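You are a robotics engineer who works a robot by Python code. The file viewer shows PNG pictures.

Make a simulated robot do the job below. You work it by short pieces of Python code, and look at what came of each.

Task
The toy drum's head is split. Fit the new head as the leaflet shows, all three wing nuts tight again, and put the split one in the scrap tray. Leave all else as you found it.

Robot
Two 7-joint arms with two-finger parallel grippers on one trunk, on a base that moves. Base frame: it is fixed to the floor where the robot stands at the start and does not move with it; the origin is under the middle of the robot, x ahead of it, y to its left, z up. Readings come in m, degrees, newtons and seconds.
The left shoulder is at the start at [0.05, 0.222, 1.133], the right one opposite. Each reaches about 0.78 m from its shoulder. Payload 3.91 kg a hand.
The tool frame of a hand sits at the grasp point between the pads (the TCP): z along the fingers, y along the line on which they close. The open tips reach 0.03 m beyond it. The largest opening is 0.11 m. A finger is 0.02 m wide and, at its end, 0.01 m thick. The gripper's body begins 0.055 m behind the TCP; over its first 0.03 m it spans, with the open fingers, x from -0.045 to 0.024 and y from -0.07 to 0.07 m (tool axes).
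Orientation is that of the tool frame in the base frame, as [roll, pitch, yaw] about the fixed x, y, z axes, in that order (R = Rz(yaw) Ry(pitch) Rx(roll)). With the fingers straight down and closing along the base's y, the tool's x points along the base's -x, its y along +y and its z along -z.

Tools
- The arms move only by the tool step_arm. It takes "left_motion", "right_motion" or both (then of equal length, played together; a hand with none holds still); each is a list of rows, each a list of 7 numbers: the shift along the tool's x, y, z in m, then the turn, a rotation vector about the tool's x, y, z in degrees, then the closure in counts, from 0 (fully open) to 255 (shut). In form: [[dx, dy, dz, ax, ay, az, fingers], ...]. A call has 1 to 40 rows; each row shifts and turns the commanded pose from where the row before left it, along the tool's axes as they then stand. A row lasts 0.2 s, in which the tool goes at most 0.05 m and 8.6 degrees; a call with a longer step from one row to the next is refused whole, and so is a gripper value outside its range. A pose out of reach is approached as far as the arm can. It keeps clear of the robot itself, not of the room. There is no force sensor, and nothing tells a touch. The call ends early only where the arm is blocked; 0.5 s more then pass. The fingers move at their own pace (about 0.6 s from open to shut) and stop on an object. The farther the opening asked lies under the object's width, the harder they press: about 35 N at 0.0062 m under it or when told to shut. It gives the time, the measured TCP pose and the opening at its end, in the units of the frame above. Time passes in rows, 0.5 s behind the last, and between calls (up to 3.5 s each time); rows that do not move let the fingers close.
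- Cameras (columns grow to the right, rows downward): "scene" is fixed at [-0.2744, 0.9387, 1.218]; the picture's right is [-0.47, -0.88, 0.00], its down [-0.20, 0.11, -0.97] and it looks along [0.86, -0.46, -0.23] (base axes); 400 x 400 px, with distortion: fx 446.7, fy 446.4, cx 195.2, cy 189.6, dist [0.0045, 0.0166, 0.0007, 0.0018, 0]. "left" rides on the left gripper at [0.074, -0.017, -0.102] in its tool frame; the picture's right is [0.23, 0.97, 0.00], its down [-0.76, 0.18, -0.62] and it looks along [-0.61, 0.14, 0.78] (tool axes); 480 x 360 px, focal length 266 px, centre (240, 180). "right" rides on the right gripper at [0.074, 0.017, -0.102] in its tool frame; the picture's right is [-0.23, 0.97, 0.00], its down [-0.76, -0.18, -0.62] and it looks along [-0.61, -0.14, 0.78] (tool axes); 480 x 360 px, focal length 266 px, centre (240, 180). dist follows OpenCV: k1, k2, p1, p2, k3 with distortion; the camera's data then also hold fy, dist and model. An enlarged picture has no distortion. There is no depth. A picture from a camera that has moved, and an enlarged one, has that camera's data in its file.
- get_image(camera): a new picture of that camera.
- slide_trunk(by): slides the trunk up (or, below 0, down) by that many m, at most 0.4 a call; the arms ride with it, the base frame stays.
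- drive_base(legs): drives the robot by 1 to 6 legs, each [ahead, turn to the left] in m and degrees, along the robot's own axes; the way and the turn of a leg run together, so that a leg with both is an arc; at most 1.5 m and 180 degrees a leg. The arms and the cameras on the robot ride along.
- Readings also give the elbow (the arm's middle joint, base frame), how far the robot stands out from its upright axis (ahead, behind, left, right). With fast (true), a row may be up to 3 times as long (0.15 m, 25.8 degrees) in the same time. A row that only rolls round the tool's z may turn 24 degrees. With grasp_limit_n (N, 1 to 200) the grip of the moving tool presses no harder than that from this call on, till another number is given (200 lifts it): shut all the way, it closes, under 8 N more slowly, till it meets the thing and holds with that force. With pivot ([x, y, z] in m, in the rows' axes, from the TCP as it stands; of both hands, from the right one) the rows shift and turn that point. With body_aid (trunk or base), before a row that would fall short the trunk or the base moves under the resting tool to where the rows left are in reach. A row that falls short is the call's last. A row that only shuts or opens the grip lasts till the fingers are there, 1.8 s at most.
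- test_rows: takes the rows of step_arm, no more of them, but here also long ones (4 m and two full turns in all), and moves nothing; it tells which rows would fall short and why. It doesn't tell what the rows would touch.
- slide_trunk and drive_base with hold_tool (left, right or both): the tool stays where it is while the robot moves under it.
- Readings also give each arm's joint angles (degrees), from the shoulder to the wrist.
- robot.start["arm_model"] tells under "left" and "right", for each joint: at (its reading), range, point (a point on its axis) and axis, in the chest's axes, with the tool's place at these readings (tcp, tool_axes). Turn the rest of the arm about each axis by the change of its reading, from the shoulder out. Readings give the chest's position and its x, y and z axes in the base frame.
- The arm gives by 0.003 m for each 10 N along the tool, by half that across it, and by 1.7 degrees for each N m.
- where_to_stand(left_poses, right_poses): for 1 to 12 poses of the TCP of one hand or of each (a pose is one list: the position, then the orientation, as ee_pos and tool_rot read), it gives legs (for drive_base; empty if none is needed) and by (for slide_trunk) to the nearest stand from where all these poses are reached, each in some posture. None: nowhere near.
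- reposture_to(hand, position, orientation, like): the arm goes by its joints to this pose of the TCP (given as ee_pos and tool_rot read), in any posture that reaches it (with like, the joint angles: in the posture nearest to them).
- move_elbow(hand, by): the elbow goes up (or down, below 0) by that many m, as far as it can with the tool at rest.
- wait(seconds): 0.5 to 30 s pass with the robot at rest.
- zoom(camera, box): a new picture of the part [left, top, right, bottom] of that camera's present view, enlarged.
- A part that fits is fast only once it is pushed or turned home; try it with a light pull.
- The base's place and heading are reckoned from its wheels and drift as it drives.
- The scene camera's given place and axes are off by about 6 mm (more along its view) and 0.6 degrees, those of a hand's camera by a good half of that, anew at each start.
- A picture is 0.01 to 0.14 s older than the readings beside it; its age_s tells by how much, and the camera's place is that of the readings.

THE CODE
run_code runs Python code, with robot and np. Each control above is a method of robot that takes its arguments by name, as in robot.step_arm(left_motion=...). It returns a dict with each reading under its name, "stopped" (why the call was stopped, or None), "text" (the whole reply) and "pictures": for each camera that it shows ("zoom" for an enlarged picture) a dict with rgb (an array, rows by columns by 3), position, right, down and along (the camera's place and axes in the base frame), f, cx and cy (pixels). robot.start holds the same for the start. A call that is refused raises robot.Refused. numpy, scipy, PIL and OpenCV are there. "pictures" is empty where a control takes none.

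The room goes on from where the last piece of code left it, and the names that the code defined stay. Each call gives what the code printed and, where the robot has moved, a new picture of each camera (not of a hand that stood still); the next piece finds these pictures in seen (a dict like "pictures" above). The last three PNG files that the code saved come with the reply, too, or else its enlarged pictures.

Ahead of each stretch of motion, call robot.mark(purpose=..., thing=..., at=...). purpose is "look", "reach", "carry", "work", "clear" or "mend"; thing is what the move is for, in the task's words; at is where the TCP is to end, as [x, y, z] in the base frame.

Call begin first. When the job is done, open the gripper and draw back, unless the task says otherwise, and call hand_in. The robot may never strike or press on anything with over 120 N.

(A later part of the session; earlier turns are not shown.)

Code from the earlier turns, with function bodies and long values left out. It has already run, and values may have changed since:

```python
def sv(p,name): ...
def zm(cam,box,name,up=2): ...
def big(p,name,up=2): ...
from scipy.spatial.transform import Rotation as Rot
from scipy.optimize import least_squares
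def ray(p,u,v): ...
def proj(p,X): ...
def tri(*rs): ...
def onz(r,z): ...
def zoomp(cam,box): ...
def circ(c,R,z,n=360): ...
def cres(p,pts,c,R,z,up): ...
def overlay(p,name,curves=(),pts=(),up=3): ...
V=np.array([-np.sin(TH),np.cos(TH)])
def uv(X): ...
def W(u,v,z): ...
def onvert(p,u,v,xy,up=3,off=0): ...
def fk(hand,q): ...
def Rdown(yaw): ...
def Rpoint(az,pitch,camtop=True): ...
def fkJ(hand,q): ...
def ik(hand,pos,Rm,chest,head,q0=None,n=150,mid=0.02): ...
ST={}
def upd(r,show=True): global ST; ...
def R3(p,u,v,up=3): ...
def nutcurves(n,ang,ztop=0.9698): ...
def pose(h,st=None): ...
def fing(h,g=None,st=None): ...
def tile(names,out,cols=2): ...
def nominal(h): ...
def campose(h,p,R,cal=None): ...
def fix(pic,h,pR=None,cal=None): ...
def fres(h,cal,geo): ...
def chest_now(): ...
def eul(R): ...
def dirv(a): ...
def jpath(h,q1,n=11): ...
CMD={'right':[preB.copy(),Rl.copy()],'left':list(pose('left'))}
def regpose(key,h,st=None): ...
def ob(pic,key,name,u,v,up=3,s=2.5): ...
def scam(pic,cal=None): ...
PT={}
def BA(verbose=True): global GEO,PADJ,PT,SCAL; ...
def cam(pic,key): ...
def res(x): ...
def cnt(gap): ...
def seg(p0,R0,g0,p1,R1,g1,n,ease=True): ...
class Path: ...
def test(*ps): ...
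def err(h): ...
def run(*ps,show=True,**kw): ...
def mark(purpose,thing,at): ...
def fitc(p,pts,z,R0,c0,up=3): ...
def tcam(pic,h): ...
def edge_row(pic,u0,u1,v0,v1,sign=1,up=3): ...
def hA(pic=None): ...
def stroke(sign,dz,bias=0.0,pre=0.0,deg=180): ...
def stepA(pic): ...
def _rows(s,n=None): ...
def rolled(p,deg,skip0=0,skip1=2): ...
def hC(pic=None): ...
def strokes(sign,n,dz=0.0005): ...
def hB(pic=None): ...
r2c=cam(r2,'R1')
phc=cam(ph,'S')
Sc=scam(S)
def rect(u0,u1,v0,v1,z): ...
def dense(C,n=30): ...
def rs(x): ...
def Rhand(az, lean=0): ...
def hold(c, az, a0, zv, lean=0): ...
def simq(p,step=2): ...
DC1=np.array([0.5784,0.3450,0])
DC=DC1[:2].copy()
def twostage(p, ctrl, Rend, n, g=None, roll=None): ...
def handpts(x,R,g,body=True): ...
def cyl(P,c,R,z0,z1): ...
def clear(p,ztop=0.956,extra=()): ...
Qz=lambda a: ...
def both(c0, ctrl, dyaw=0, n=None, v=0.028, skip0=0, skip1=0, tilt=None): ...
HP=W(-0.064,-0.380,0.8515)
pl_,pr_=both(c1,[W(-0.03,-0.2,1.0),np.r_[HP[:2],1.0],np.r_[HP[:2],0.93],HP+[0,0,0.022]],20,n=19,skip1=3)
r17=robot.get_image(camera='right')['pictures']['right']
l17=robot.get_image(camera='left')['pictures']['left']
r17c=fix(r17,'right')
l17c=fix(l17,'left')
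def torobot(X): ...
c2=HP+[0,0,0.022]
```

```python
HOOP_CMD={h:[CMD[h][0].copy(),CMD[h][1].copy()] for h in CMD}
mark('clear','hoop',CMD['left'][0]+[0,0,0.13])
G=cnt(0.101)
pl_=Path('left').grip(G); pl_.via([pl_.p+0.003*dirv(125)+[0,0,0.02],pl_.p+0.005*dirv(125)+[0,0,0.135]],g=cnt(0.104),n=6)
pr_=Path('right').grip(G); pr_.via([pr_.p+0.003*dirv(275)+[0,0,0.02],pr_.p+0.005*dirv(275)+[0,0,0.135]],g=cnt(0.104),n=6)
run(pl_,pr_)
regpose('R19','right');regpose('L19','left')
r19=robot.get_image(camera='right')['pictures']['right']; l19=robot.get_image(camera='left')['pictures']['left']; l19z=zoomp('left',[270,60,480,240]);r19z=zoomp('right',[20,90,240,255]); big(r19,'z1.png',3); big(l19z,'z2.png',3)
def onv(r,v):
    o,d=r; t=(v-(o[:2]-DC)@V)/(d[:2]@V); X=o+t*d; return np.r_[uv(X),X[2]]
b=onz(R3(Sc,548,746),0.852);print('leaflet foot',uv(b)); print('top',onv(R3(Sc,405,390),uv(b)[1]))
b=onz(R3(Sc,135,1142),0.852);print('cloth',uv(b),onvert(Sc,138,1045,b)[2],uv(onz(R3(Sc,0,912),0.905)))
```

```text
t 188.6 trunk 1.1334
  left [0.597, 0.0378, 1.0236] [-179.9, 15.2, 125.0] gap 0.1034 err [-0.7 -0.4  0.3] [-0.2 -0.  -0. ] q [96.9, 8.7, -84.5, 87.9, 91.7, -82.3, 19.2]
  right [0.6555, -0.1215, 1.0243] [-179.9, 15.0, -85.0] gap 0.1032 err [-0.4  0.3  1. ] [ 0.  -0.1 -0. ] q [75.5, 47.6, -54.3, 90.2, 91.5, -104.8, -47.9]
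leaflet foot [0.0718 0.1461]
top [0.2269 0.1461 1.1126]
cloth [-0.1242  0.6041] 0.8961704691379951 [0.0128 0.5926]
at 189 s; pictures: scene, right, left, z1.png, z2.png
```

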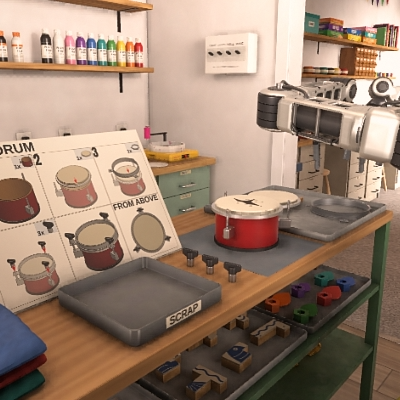

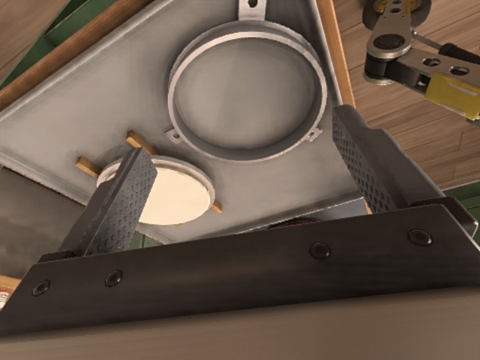

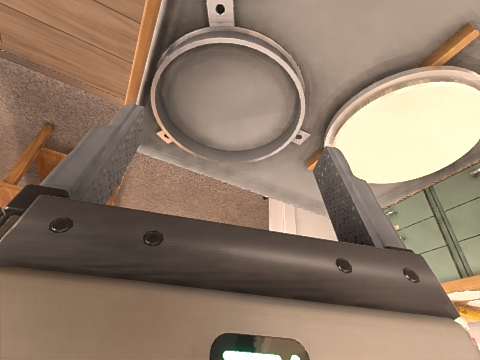

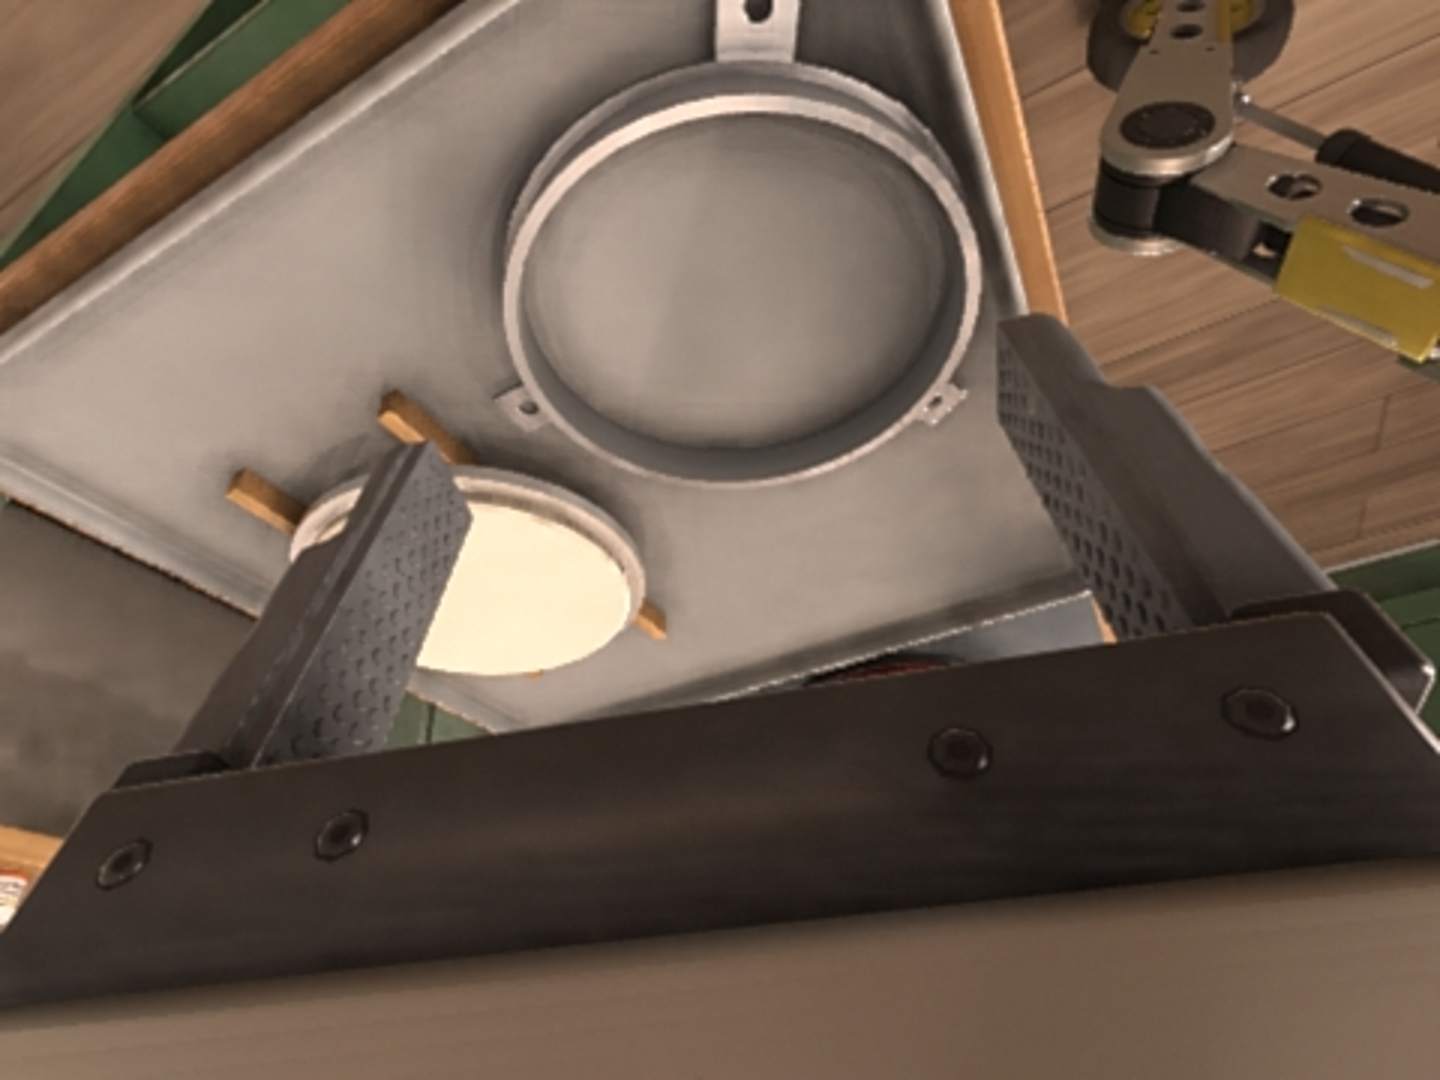

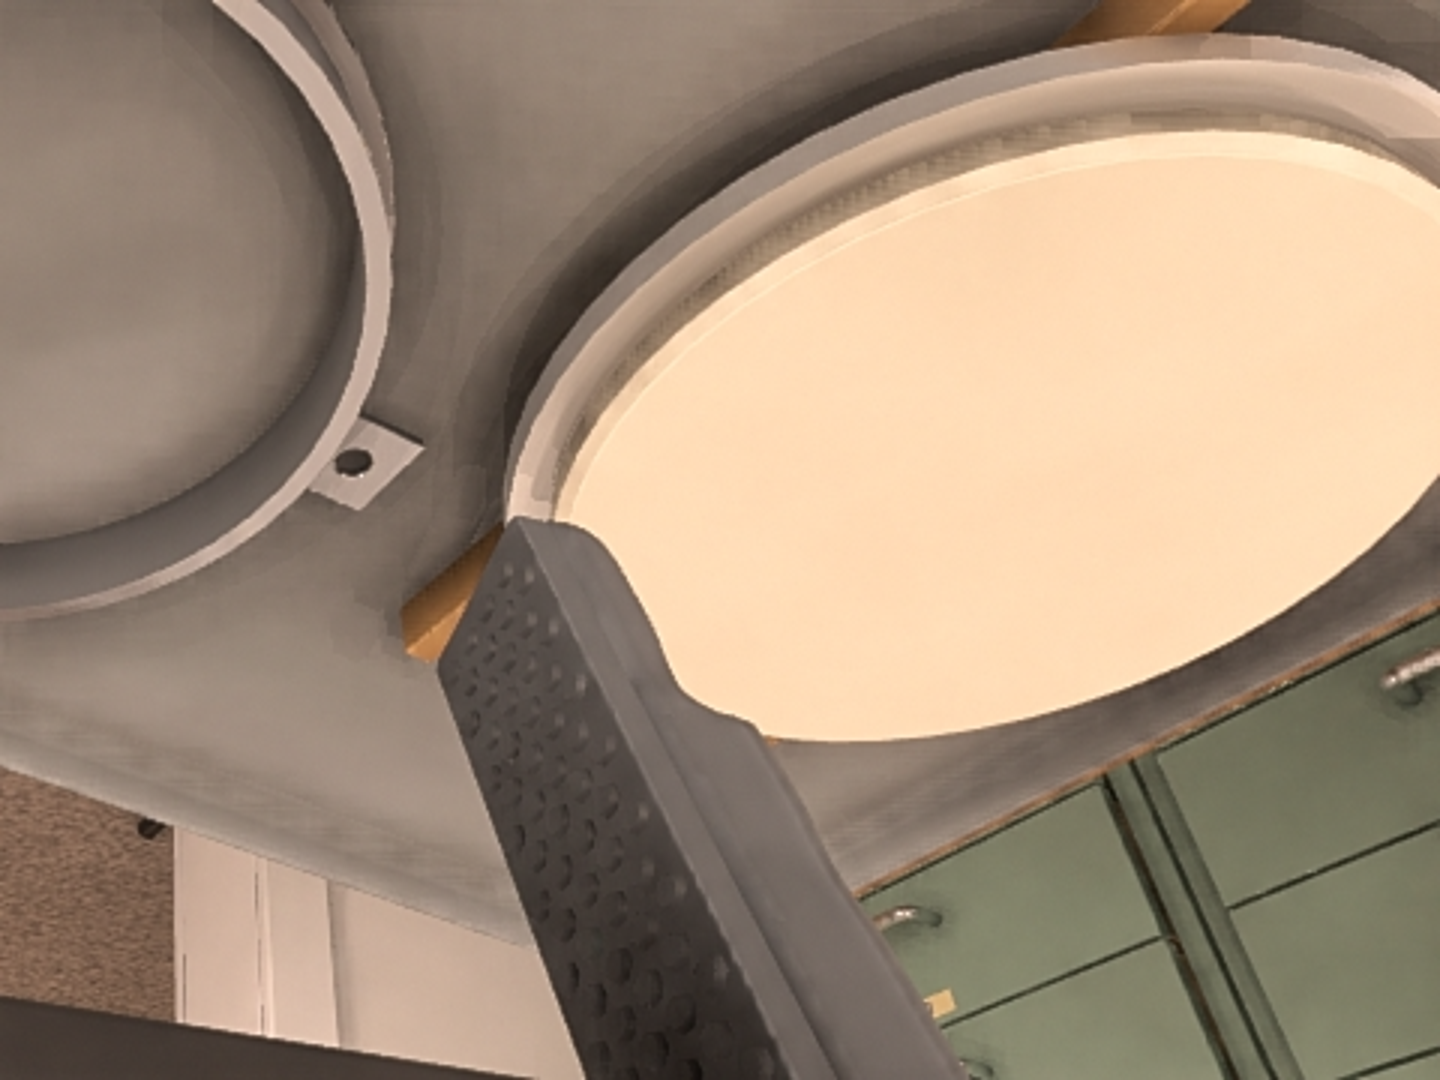

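```python
r19c=fix(r19,'right');l19c=fix(l19z,'left')
X,e=tri(R3(r17c,1230,200),R3(r19c,1168,123));print('knee',torobot(X),e)
y=torobot(X)[1]
for nm,q,dy in [('knee front',(1100,140),0),('knee outer front',(1090,215),0.08),('knee outer',(1140,254),0.08)]:
    o,d=R3(r19c,*q); o2=torobot(o); d2=torobot(o+d)-o2; print(nm,o2+d2*(y+dy-o2[1])/d2[1])
print('wheel bottom-ish',torobot(onz(R3(r17c,1240,60),0.1)))
top_l=[(1200,60),(1000,102),(800,203),(620,340),(510,500),(1380,85)]
bot_l=[(1200,35),(1000,65),(800,148),(650,245),(540,370)]
cap_l=[(1200,131),(1000,162),(800,250),(650,370),(556,505),(900,739),(1100,692),(1300,602),(1400,522)]
def rs(x):
    c=x[:2]
    return np.array(cres(l19c,top_l,c,x[2],x[3],3)+cres(l19c,bot_l,c,x[2],x[3]-0.007,3)+cres(l19c,cap_l,c,x[4],x[5],3)
      +cres(r2c,[(720,335),(500,385),(350,490),(281,630),(330,765),(940,375),(1100,490),(1160,640)],c,x[2],x[3],3)
      +cres(phc,[(870,400),(800,457),(740,477)],c,x[2],x[3],3)+[2*a for a in cres(r19c,[(480,476),(560,493),(620,540),(300,535)],c,x[2],x[3],3)]+[2*a for a in cres(r19c,[(480,675),(560,665),(620,630),(560,522)],c,x[4],x[5],3)])
g=least_squares(rs,[0.797,0.099,0.0847,0.875,0.078,0.883],diff_step=3e-4,x_scale=0.001,loss='soft_l1',f_scale=3);print('head',g.x,uv(g.x),g.fun.round(0)); NH=g.x.copy()
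for q in [(379,414),(391,430),(227,494),(660,637),(667,630)]: print(uv(onz(R3(r19c,*q),NH[3]-0.007)))
X,e=tri(R3(r19c,529,407),R3(l19c,353,462));print('tab C hole',uv(X),X[2],e)
```

```text
knee [0.1462 0.0653 0.462 ] [0.0001, 0.0001]
knee front [0.1993 0.0653 0.4618]
knee outer front [0.1929 0.1453 0.4477]
knee outer [0.1737 0.1453 0.5165]
wheel bottom-ish [-0.0375  0.166   0.1   ]
head [0.7974 0.0969 0.0838 0.8765 0.0762 0.8822] [ 0.1209 -0.3081] [ 1.  5. 20. 16.  7.  7.  1.  1.  1.  7. 11.  2.  1.  1.  3.  9.  1.  5.  0.  2.  3. 12. 18.  6.  5.  9.  7.  8.  3.  5.  2. 12. 16.  3.  0.  7.  2.
  0.  5.]
[ 0.0772 -0.4157]
[ 0.0798 -0.407 ]
[ 0.1671 -0.4142]
[ 0.075  -0.2083]
[ 0.0676 -0.2129]
tab C hole [ 0.0334 -0.3803] 0.8565758146392083 [0.0006, 0.0006]
at 189 s; pictures: none, as the robot has not moved
```

```python
def drive(legs):
    x0,y0,h0=ST['robot x, y, heading']
    r=upd(robot.drive_base(legs=legs),False); x1,y1,h1=ST['robot x, y, heading']
    Q=Rot.from_euler('z',h1-h0,degrees=True).as_matrix()
    for h in CMD: CMD[h]=[Q@(CMD[h][0]-[x0,y0,0])+[x1,y1,0],Q@CMD[h][1]]
    print('stopped',r['stopped'],'base',ST['robot x, y, heading'],uv([x1,y1]),'t',ST['t'],'chest',ST['chest position'])
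    for h in CMD: print(' ',h,ST[h+'_ee_pos'],ST[h+'_tool_rot'],'gap',ST[h+'_finger_gap'],'err',*err(h))
    return r
mark('reach','split head',DC1+0.085*dirv(120)+[0,0,0.96])
drive([[0,30]])
```

```text
stopped None base [0.1548, 0.0662, 35.5] [-0.4934 -0.1171] t 190.6 chest [0.1539, 0.0678, 1.1334]
  right [0.6837, 0.1537, 1.0238] [-179.8, 15.1, -55.3] gap 0.1032 err [-3.2  3.7  0.5] [ 0.2 -0.1  0.2]
  left [0.5528, 0.2627, 1.0233] [-179.9, 15.2, 154.9] gap 0.1034 err [-4.8  1.9  0. ] [-0.2 -0.1  0.5]
at 191 s; pictures: scene, right, left
```

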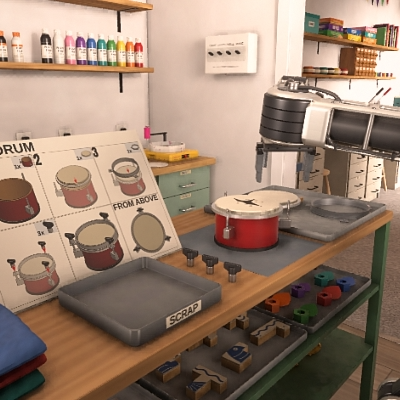

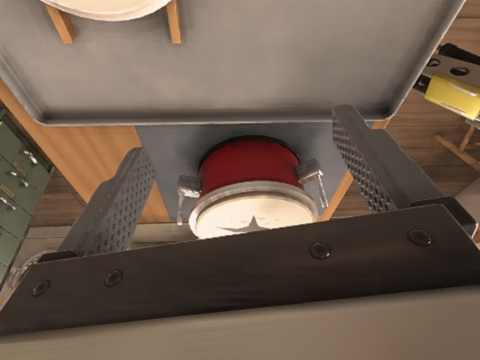

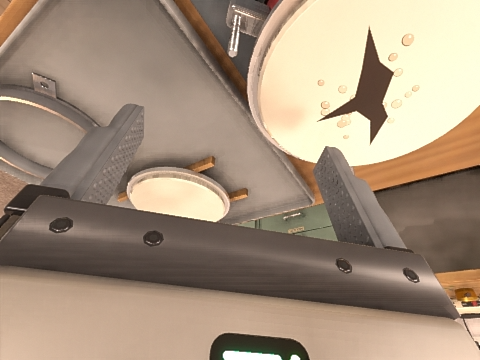

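```python
def rebase():
    e={h:err(h) for h in CMD}; dth=np.mean([e[h][1][2] for h in CMD]); m=np.mean([CMD[h][0] for h in CMD],0); dp=np.mean([e[h][0] for h in CMD],0)/1000; dp[2]=0
    Q=Rot.from_euler('z',dth,degrees=True).as_matrix()
    for h in CMD: CMD[h]=[m+dp+Q@(CMD[h][0]-m),Q@CMD[h][1]]
    print('rebased',[err(h) for h in CMD])
rebase()
l20=fix(zm('left',[220,0,480,195],'z1.png',3),'left'); r20=fix(zm('right',[160,120,340,255],'z2.png',3),'right')
cv=[circ(DC1,0.0847,0.9356),circ(DC1,0.0776,0.8498)]+[circ(DC1+0.098*dirv(a),0.002,0.9524,20) for a in (0,120,240)]
overlay(l20,'z1.png',cv,[PT[k] for k in('crack','crack2','crack3','d1')]);overlay(r20,'z2.png',cv,[PT[k] for k in('crack','crack2','crack3','d1')])
```

```text
rebased [(array([0.5, 0.5, 0.5]), array([ 0.2, -0.1, -0.1])), (array([-0.5, -0.5,  0. ]), array([-0.2, -0.1,  0.1]))]
at 191 s; pictures: z1.png, z2.png
```

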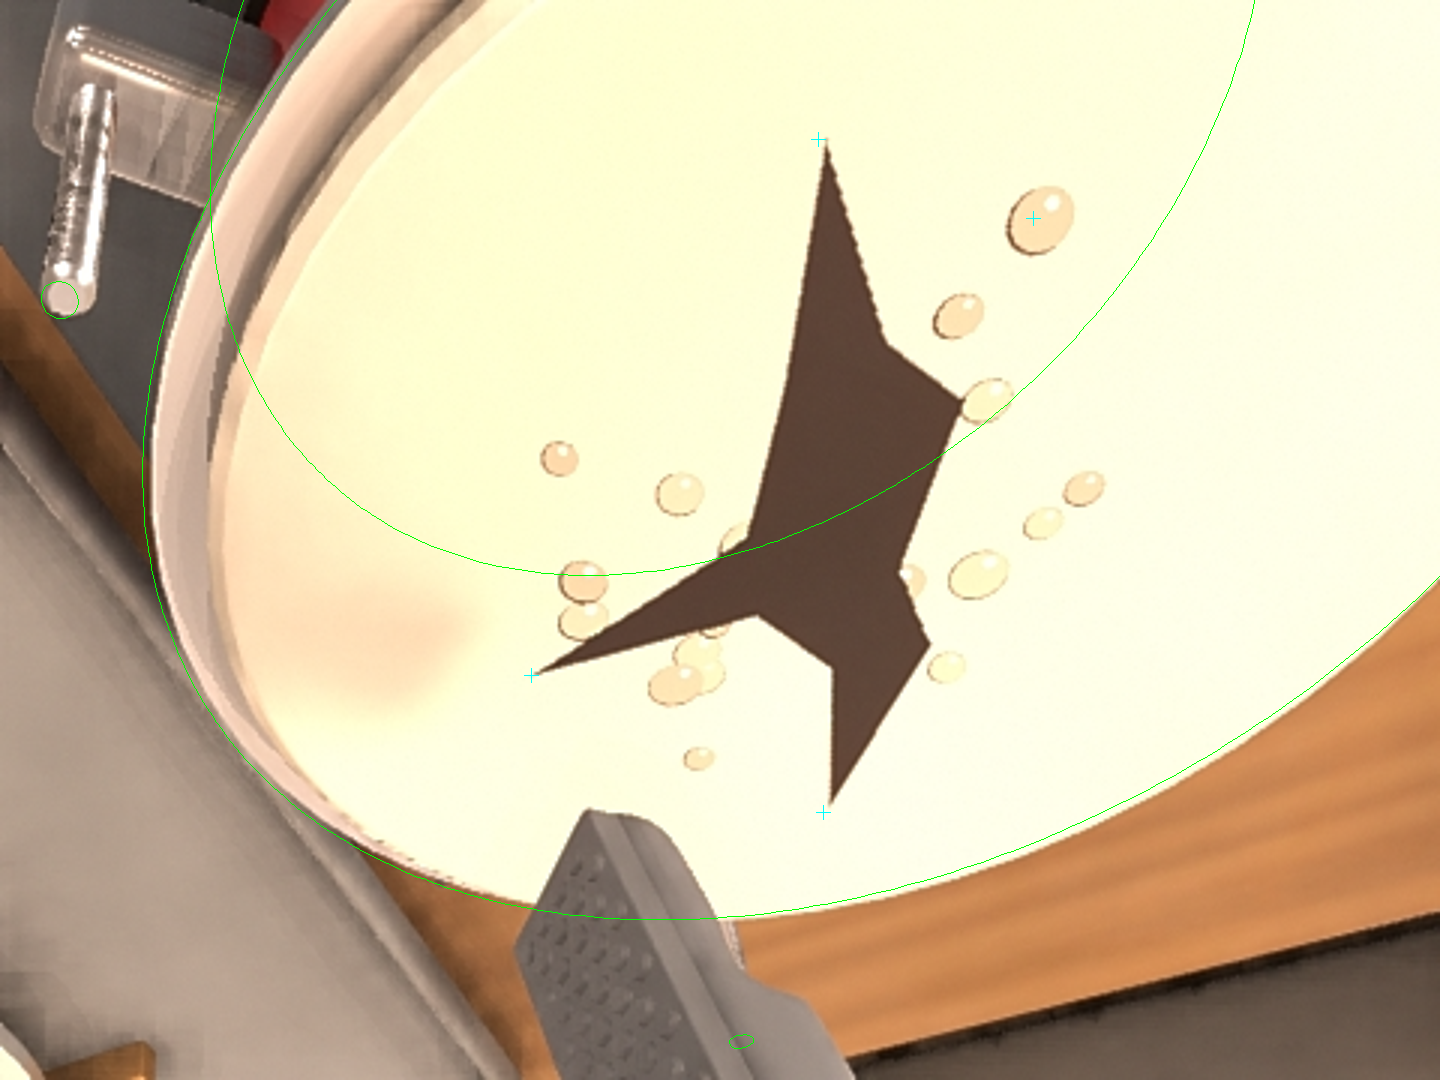

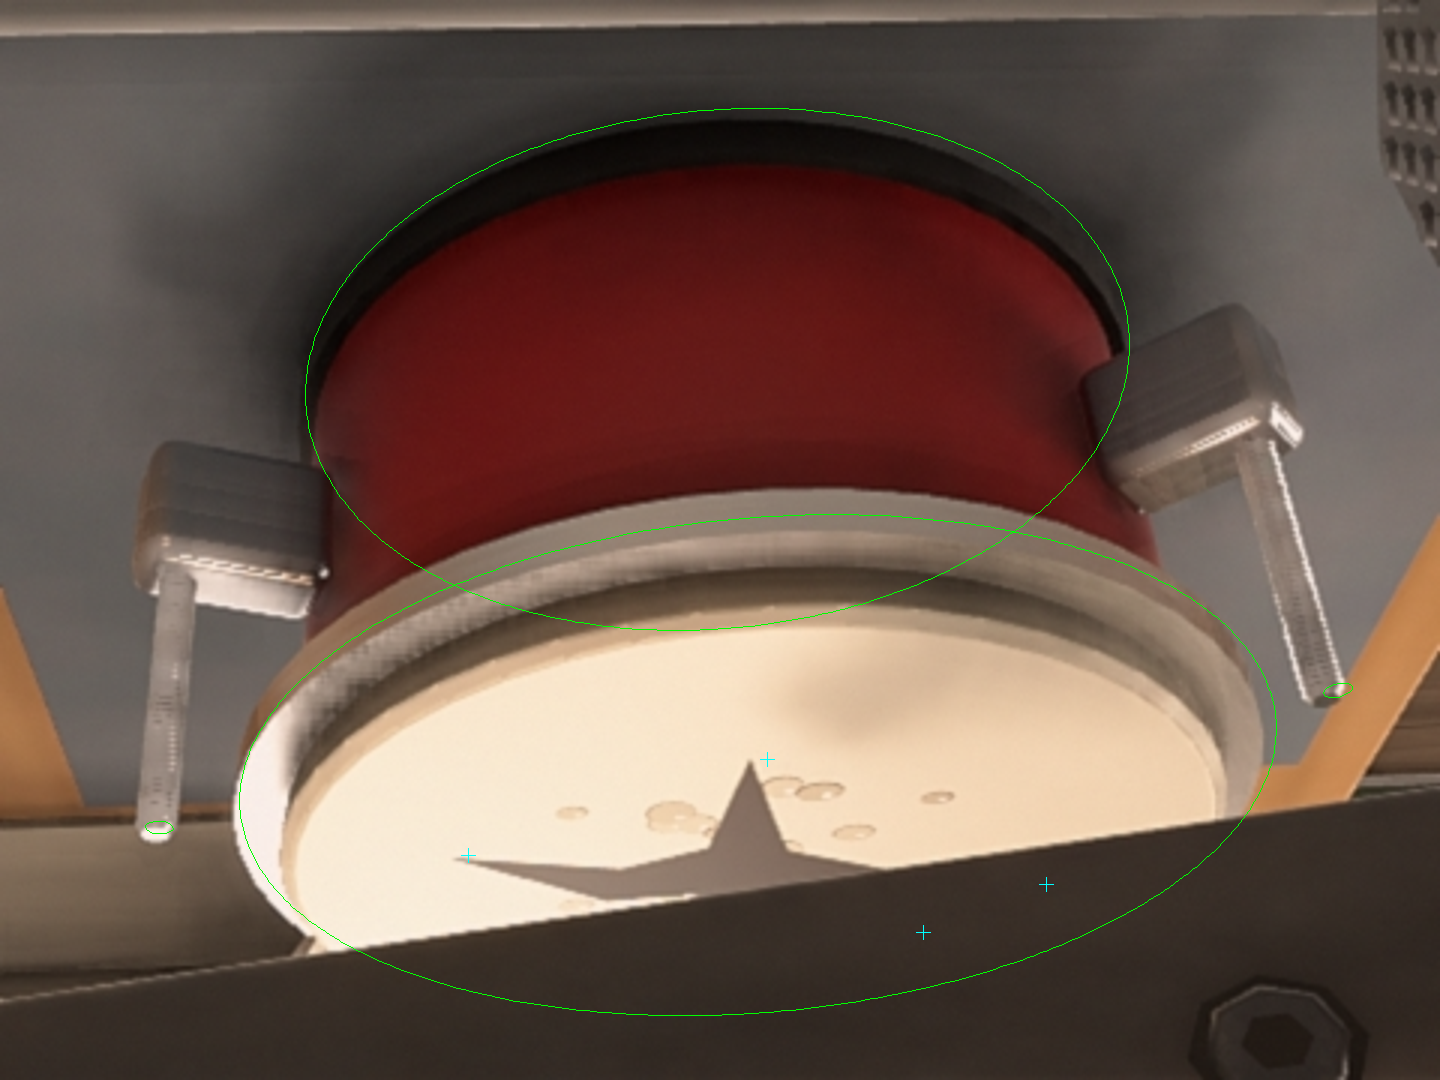

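```python
DC2=DC1+[0.0008,0.0008,0]
pL,RL=hold(DC2,120,0.0678+0.002,0.930,6); pR,RR=hold(DC2,300,0.0678+0.002,0.930,6)
def viaR(p,ctrl,R,g,n,skip=3):
    R0=p.R; k=len(p.pts); g0=p.g; p.via(ctrl,n=n); rv=Rot.from_matrix(R0.T@R).as_rotvec()
    for i in range(n):
        s=min(1,(i+1)/(n-skip)); p.pts[k+i]=(p.pts[k+i][0],R0@Rot.from_rotvec(rv*s).as_matrix(),g0+(g-g0)*s)
    p.R=R;p.g=g; return p
pl_=viaR(Path('left'),[pL+0.01*dirv(120)+[0,0,0.09],pL+0.008*dirv(120)+[0,0,0.06],pL],RL,0,11)
pr_=viaR(Path('right'),[pR+0.02*dirv(300)+[0,0,0.07],pR+0.008*dirv(300)+[0,0,0.05],pR],RR,0,11)
print(clear(pl_,0.947),clear(pr_,0.947)); simq(pl_,5);simq(pr_,5);test(pl_,pr_)
print([round(float(np.min(np.linalg.norm(handpts(*a)[:,None]-handpts(*b)[None],axis=2))),3) for a,b in zip(pl_.pts,pr_.pts)])
```

```text
[46, 44, 47, 52, 53, 52, 46, 31, 13, 4, 3] [119, 109, 96, 83, 69, 55, 40, 23, 8, 4, 2]
0 [ 97.  10. -84.  87.  93. -84.  13.] 0.0 tip [0.558 0.272 0.996] r 0.076 cam [0.457 0.329 1.111] elb [0.287 0.474 1.169]
5 [ 96.  18. -82.  78.  97. -93. -25.] 0.0 tip [0.542 0.378 1.001] r 0.049 cam [0.476 0.458 1.127] elb [0.257 0.505 1.165]
10 [ 88.  20. -84.  75.  91. -90. -40.] 0.0 tip [0.539 0.415 0.929] r 0.08 cam [0.49  0.501 1.059] elb [0.25  0.512 1.125]
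0 [  78.   47.  -59.   91.   92. -103.  -46.] 0.0 tip [0.675 0.168 0.995] r 0.202 cam [0.74  0.072 1.11 ] elb [ 0.617 -0.129  1.1  ]
5 [ 89.  35. -74.  87.  93. -98. -33.] 0.0 tip [0.638 0.242 0.988] r 0.119 cam [0.692 0.153 1.114] elb [ 0.621 -0.063  1.133]
10 [ 86.  29. -82.  85.  89. -91. -29.] 0.0 tip [0.619 0.277 0.929] r 0.079 cam [0.669 0.191 1.059] elb [ 0.617 -0.03   1.119]
11 rows: every row is in reach
[0.078, 0.08, 0.082, 0.085, 0.088, 0.093, 0.098, 0.1, 0.096, 0.091, 0.088]
at 191 s; pictures: scene
```

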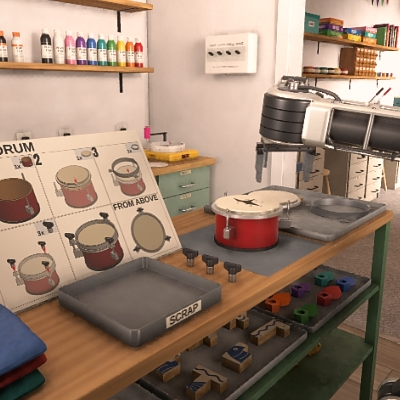

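```python
run(pl_,pr_)
r21=fix(zm('right',[90,20,390,245],'z1.png',3),'right'); l21=fix(zm('left',[90,20,390,245],'z2.png',3),'left'); s21=zm('scene',[195,160,305,270],'z3.png',3)
cv=[circ(DC2,0.084,0.9356),circ(DC2,0.084,0.9288)]
overlay(r21,'z1.png',cv);overlay(l21,'z2.png',cv)
```

```text
t 193.5 trunk 1.1315
  left [0.5368, 0.4165, 0.9578] [179.7, 6.1, 120.1] gap 0.1081 err [-1.  -1.1 -1. ] [ 0.1 -0.3  0.1] q [90.0, 20.3, -87.1, 75.6, 93.1, -87.9, -40.2]
  right [0.6208, 0.2754, 0.9588] [-179.9, 5.9, -60.0] gap 0.1084 err [0.2 1.4 0. ] [-0.  -0.1 -0. ] q [79.3, 27.0, -70.8, 84.5, 81.7, -97.9, -29.2]
at 194 s; pictures: scene, right, left, z3.png, z1.png, z2.png
```

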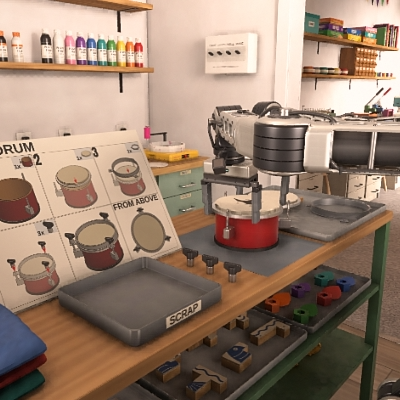

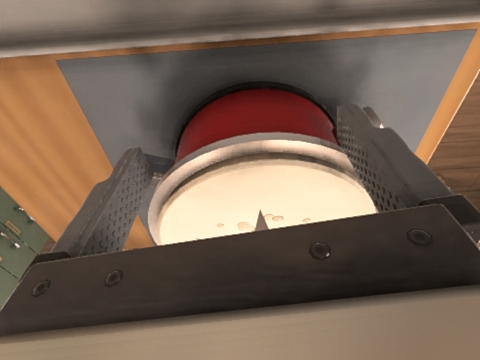

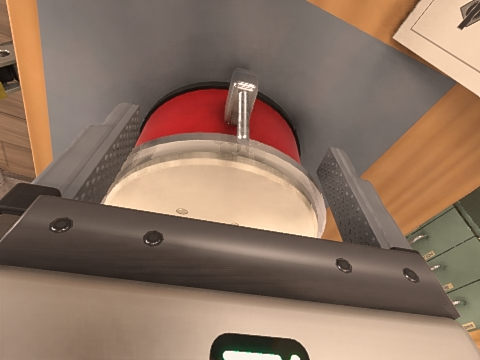

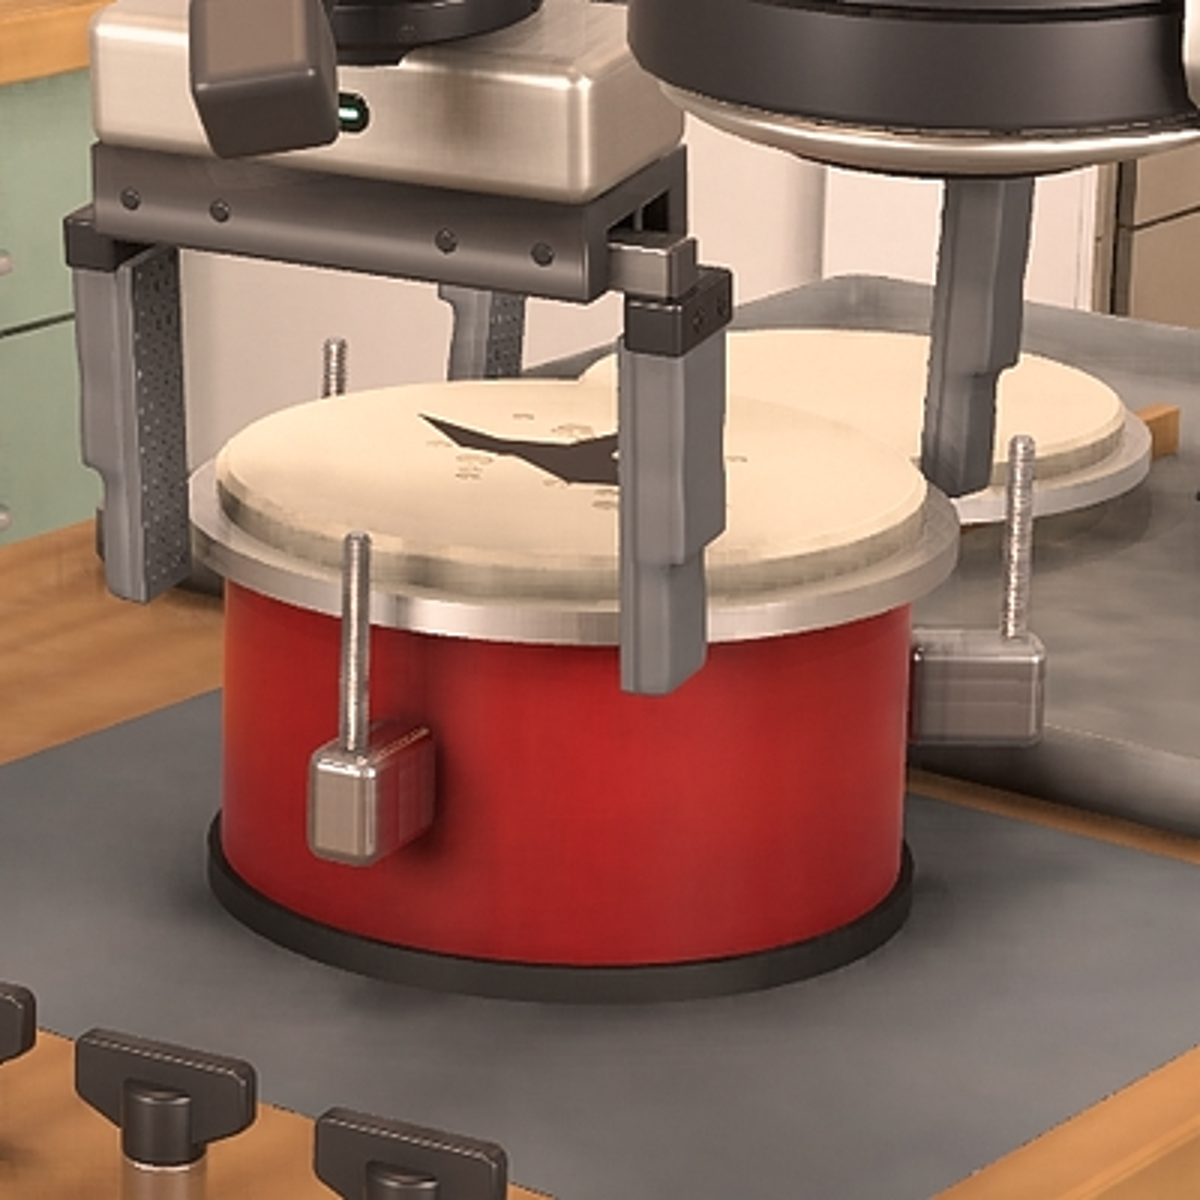

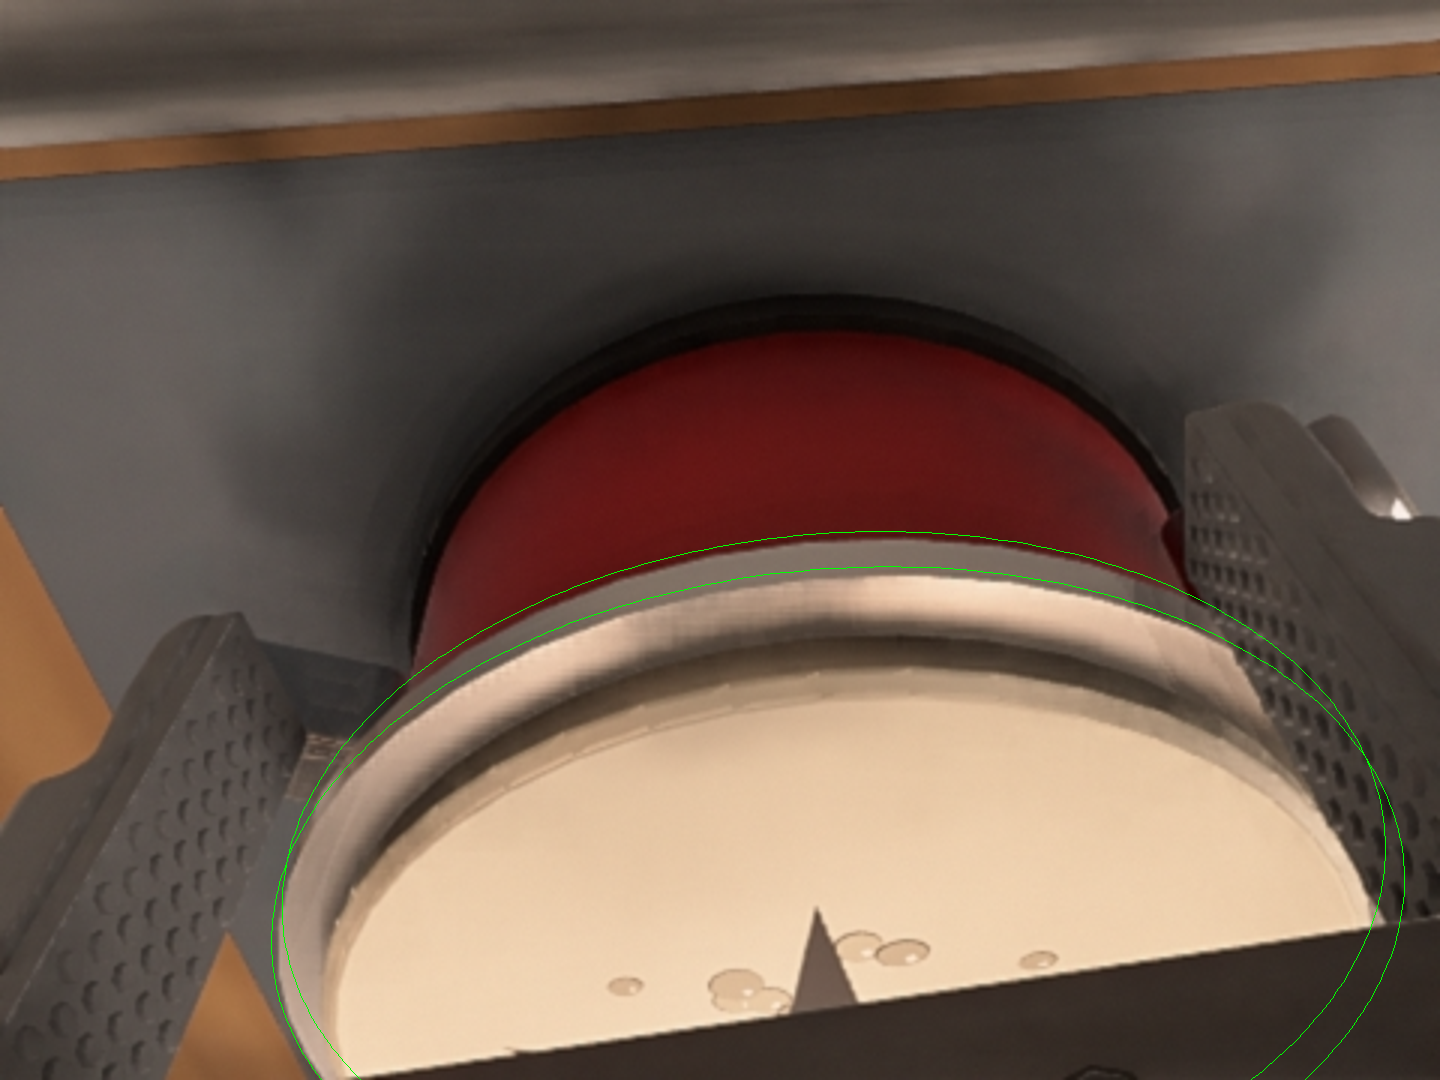

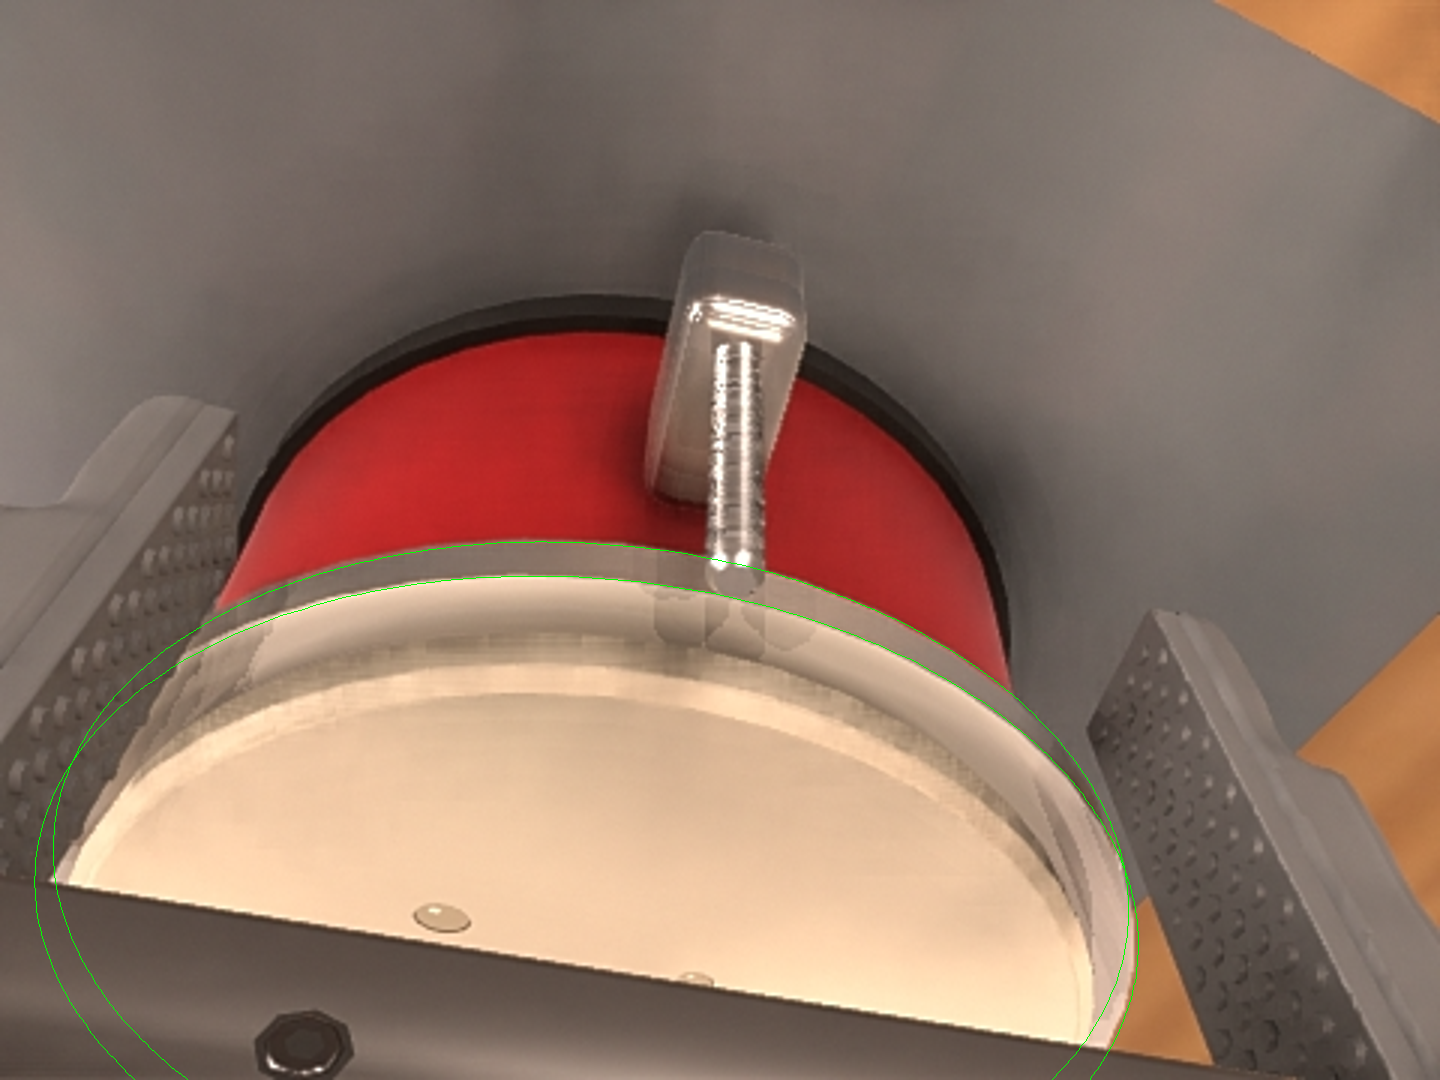

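```python
s21c=scam(s21); p_,R_=pose('left'); g_=ST['left_finger_gap']
for sy,q in [(1,(190,578)),(-1,(706,660))]:
    X=p_+R_@[-0.0098,sy*g_/2,0.0298]; print(X,proj(s21c,X)*3,onvert(s21c,*q,X)[2])
for sy,sx,q in [(1,1,(147,603)),(-1,1,(621,692))]:
    X=p_+R_@[0.0098,sy*(g_/2+0.0007),0.0298]; print(X,proj(s21c,X)*3,onvert(s21c,*q,X)[2])
print('ring',onvert(s21c,575,647,DC1,off=0.084)[2],onvert(s21c,575,615,DC1,off=0.084)[2])
z=scam(zm('scene',[203,195,270,262],'z1.png',3))
overlay(z,'z1.png',fing('left')+[circ(DC1,0.084,0.9356),circ(DC1,0.084,0.9288)])
```

```text
[0.5902 0.4325 0.9295] [[190.8043 572.9858]] 0.9283659100151676
[0.4967 0.3783 0.9289] [[659.06   653.8135]] 0.9280576710888981
[0.581  0.4498 0.9274] [[141.6123 603.5723]] 0.9275314708820648
[0.4863 0.3948 0.9268] [[620.9776 688.5941]] 0.9261257012255184
ring 0.9290941077660683 0.9357943848282129
at 194 s; pictures: z1.png
```

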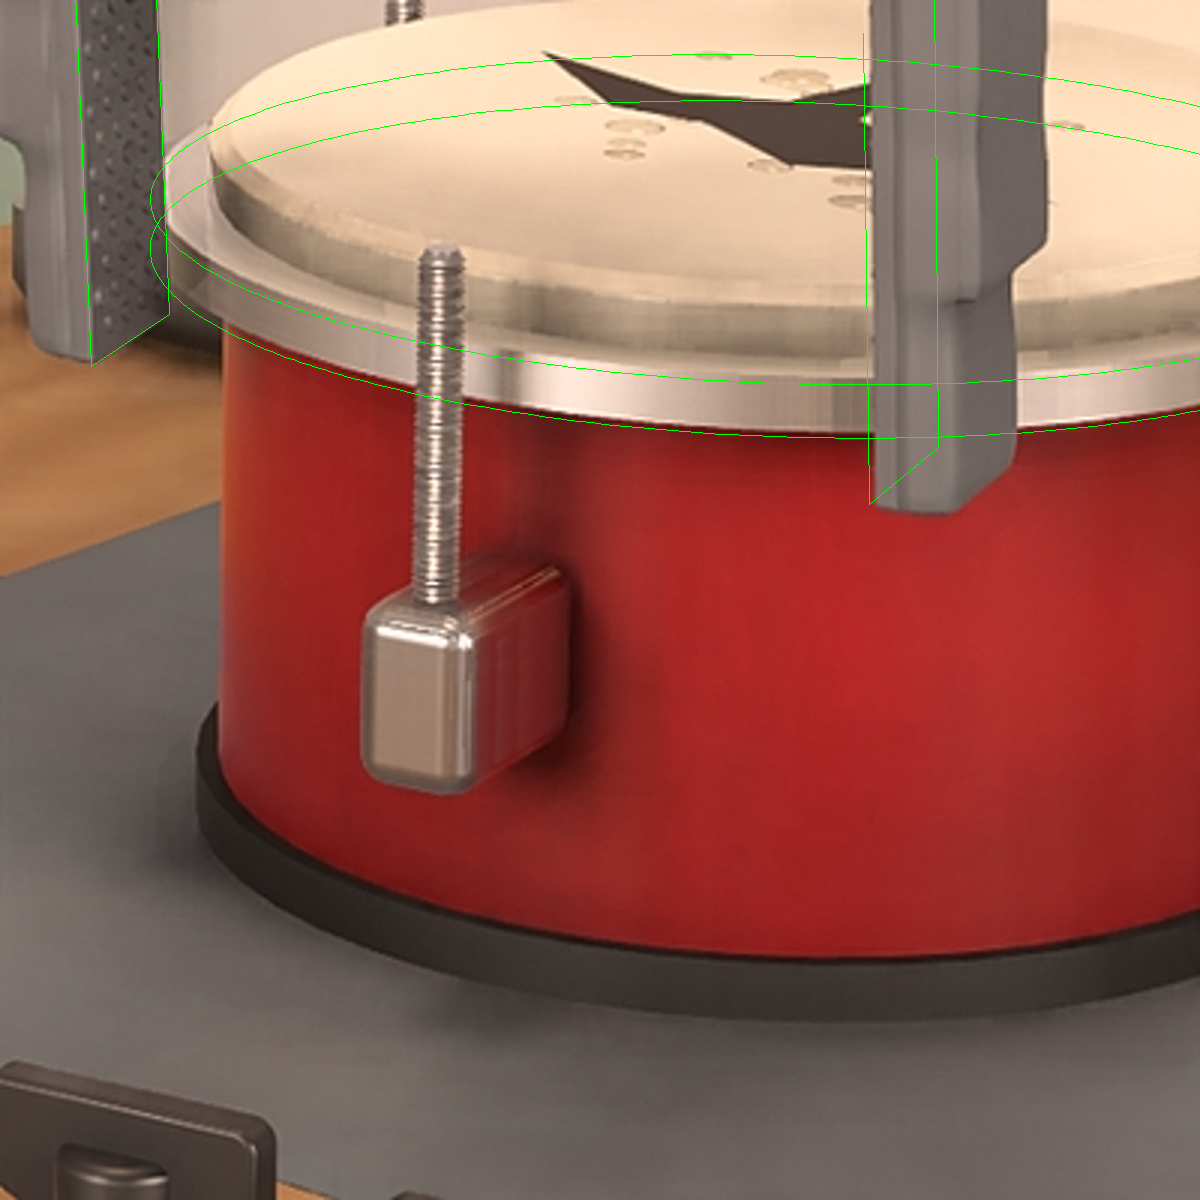

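```python
SC=W(-0.047,0.380,0.8515)
mark('carry','split head',SC+0.085*dirv(110)+[0,0,0.03])
G=cnt(0.085)
run(Path('left').by(-0.002*dirv(120),g=G,n=2).grip(G,2),Path('right').by(-0.002*dirv(300),g=G,n=2).grip(G,2),grasp_limit_n=12)
r22=zoomp('right',[90,20,390,245]); l22=zoomp('left',[90,20,390,245])
c0=DC2+[0,0,0.929]
run(*both(c0,[c0+[0,0,0.022]],n=4))
r23=zoomp('right',[90,20,390,245]); l23=zoomp('left',[90,20,390,245])
big(r22,'a.jpg',2);big(r23,'b.jpg',2);big(l22,'c.jpg',2);big(l23,'d.jpg',2);tile(['a.jpg','b.jpg','c.jpg','d.jpg'],'z1.png')
s23=zm('scene',[195,160,305,270],'z3.png',3)
```

```text
t 194.9 trunk 1.1316
  left [0.538, 0.4175, 0.9593] [-179.9, 6.1, 120.3] gap 0.0914 err [-0.8  1.7  0.5] [-0.1  0.   0.3] q [90.1, 19.9, -86.9, 74.7, 93.3, -88.5, -40.4]
  right [0.619, 0.2743, 0.9591] [-180.0, 5.6, -60.0] gap 0.0918 err [-0.6 -1.5  0.3] [-0.3 -0.2  0. ] q [79.3, 26.8, -70.9, 84.5, 81.6, -98.1, -29.0]
t 196.7 trunk 1.1316
  left [0.5375, 0.4173, 0.9804] [179.9, 5.8, 120.5] gap 0.0856 err [-1.3  1.5 -0.4] [0.2 0.  0.5] q [92.0, 19.8, -85.7, 74.5, 94.2, -90.9, -40.2]
  right [0.6208, 0.2736, 0.9805] [-179.9, 5.6, -60.0] gap 0.0857 err [ 1.2 -2.2 -0.3] [-0.3 -0.3 -0. ] q [81.3, 26.6, -69.6, 84.2, 82.9, -100.5, -29.0]
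at 197 s; pictures: scene, right, left, z1.png, z3.png
```

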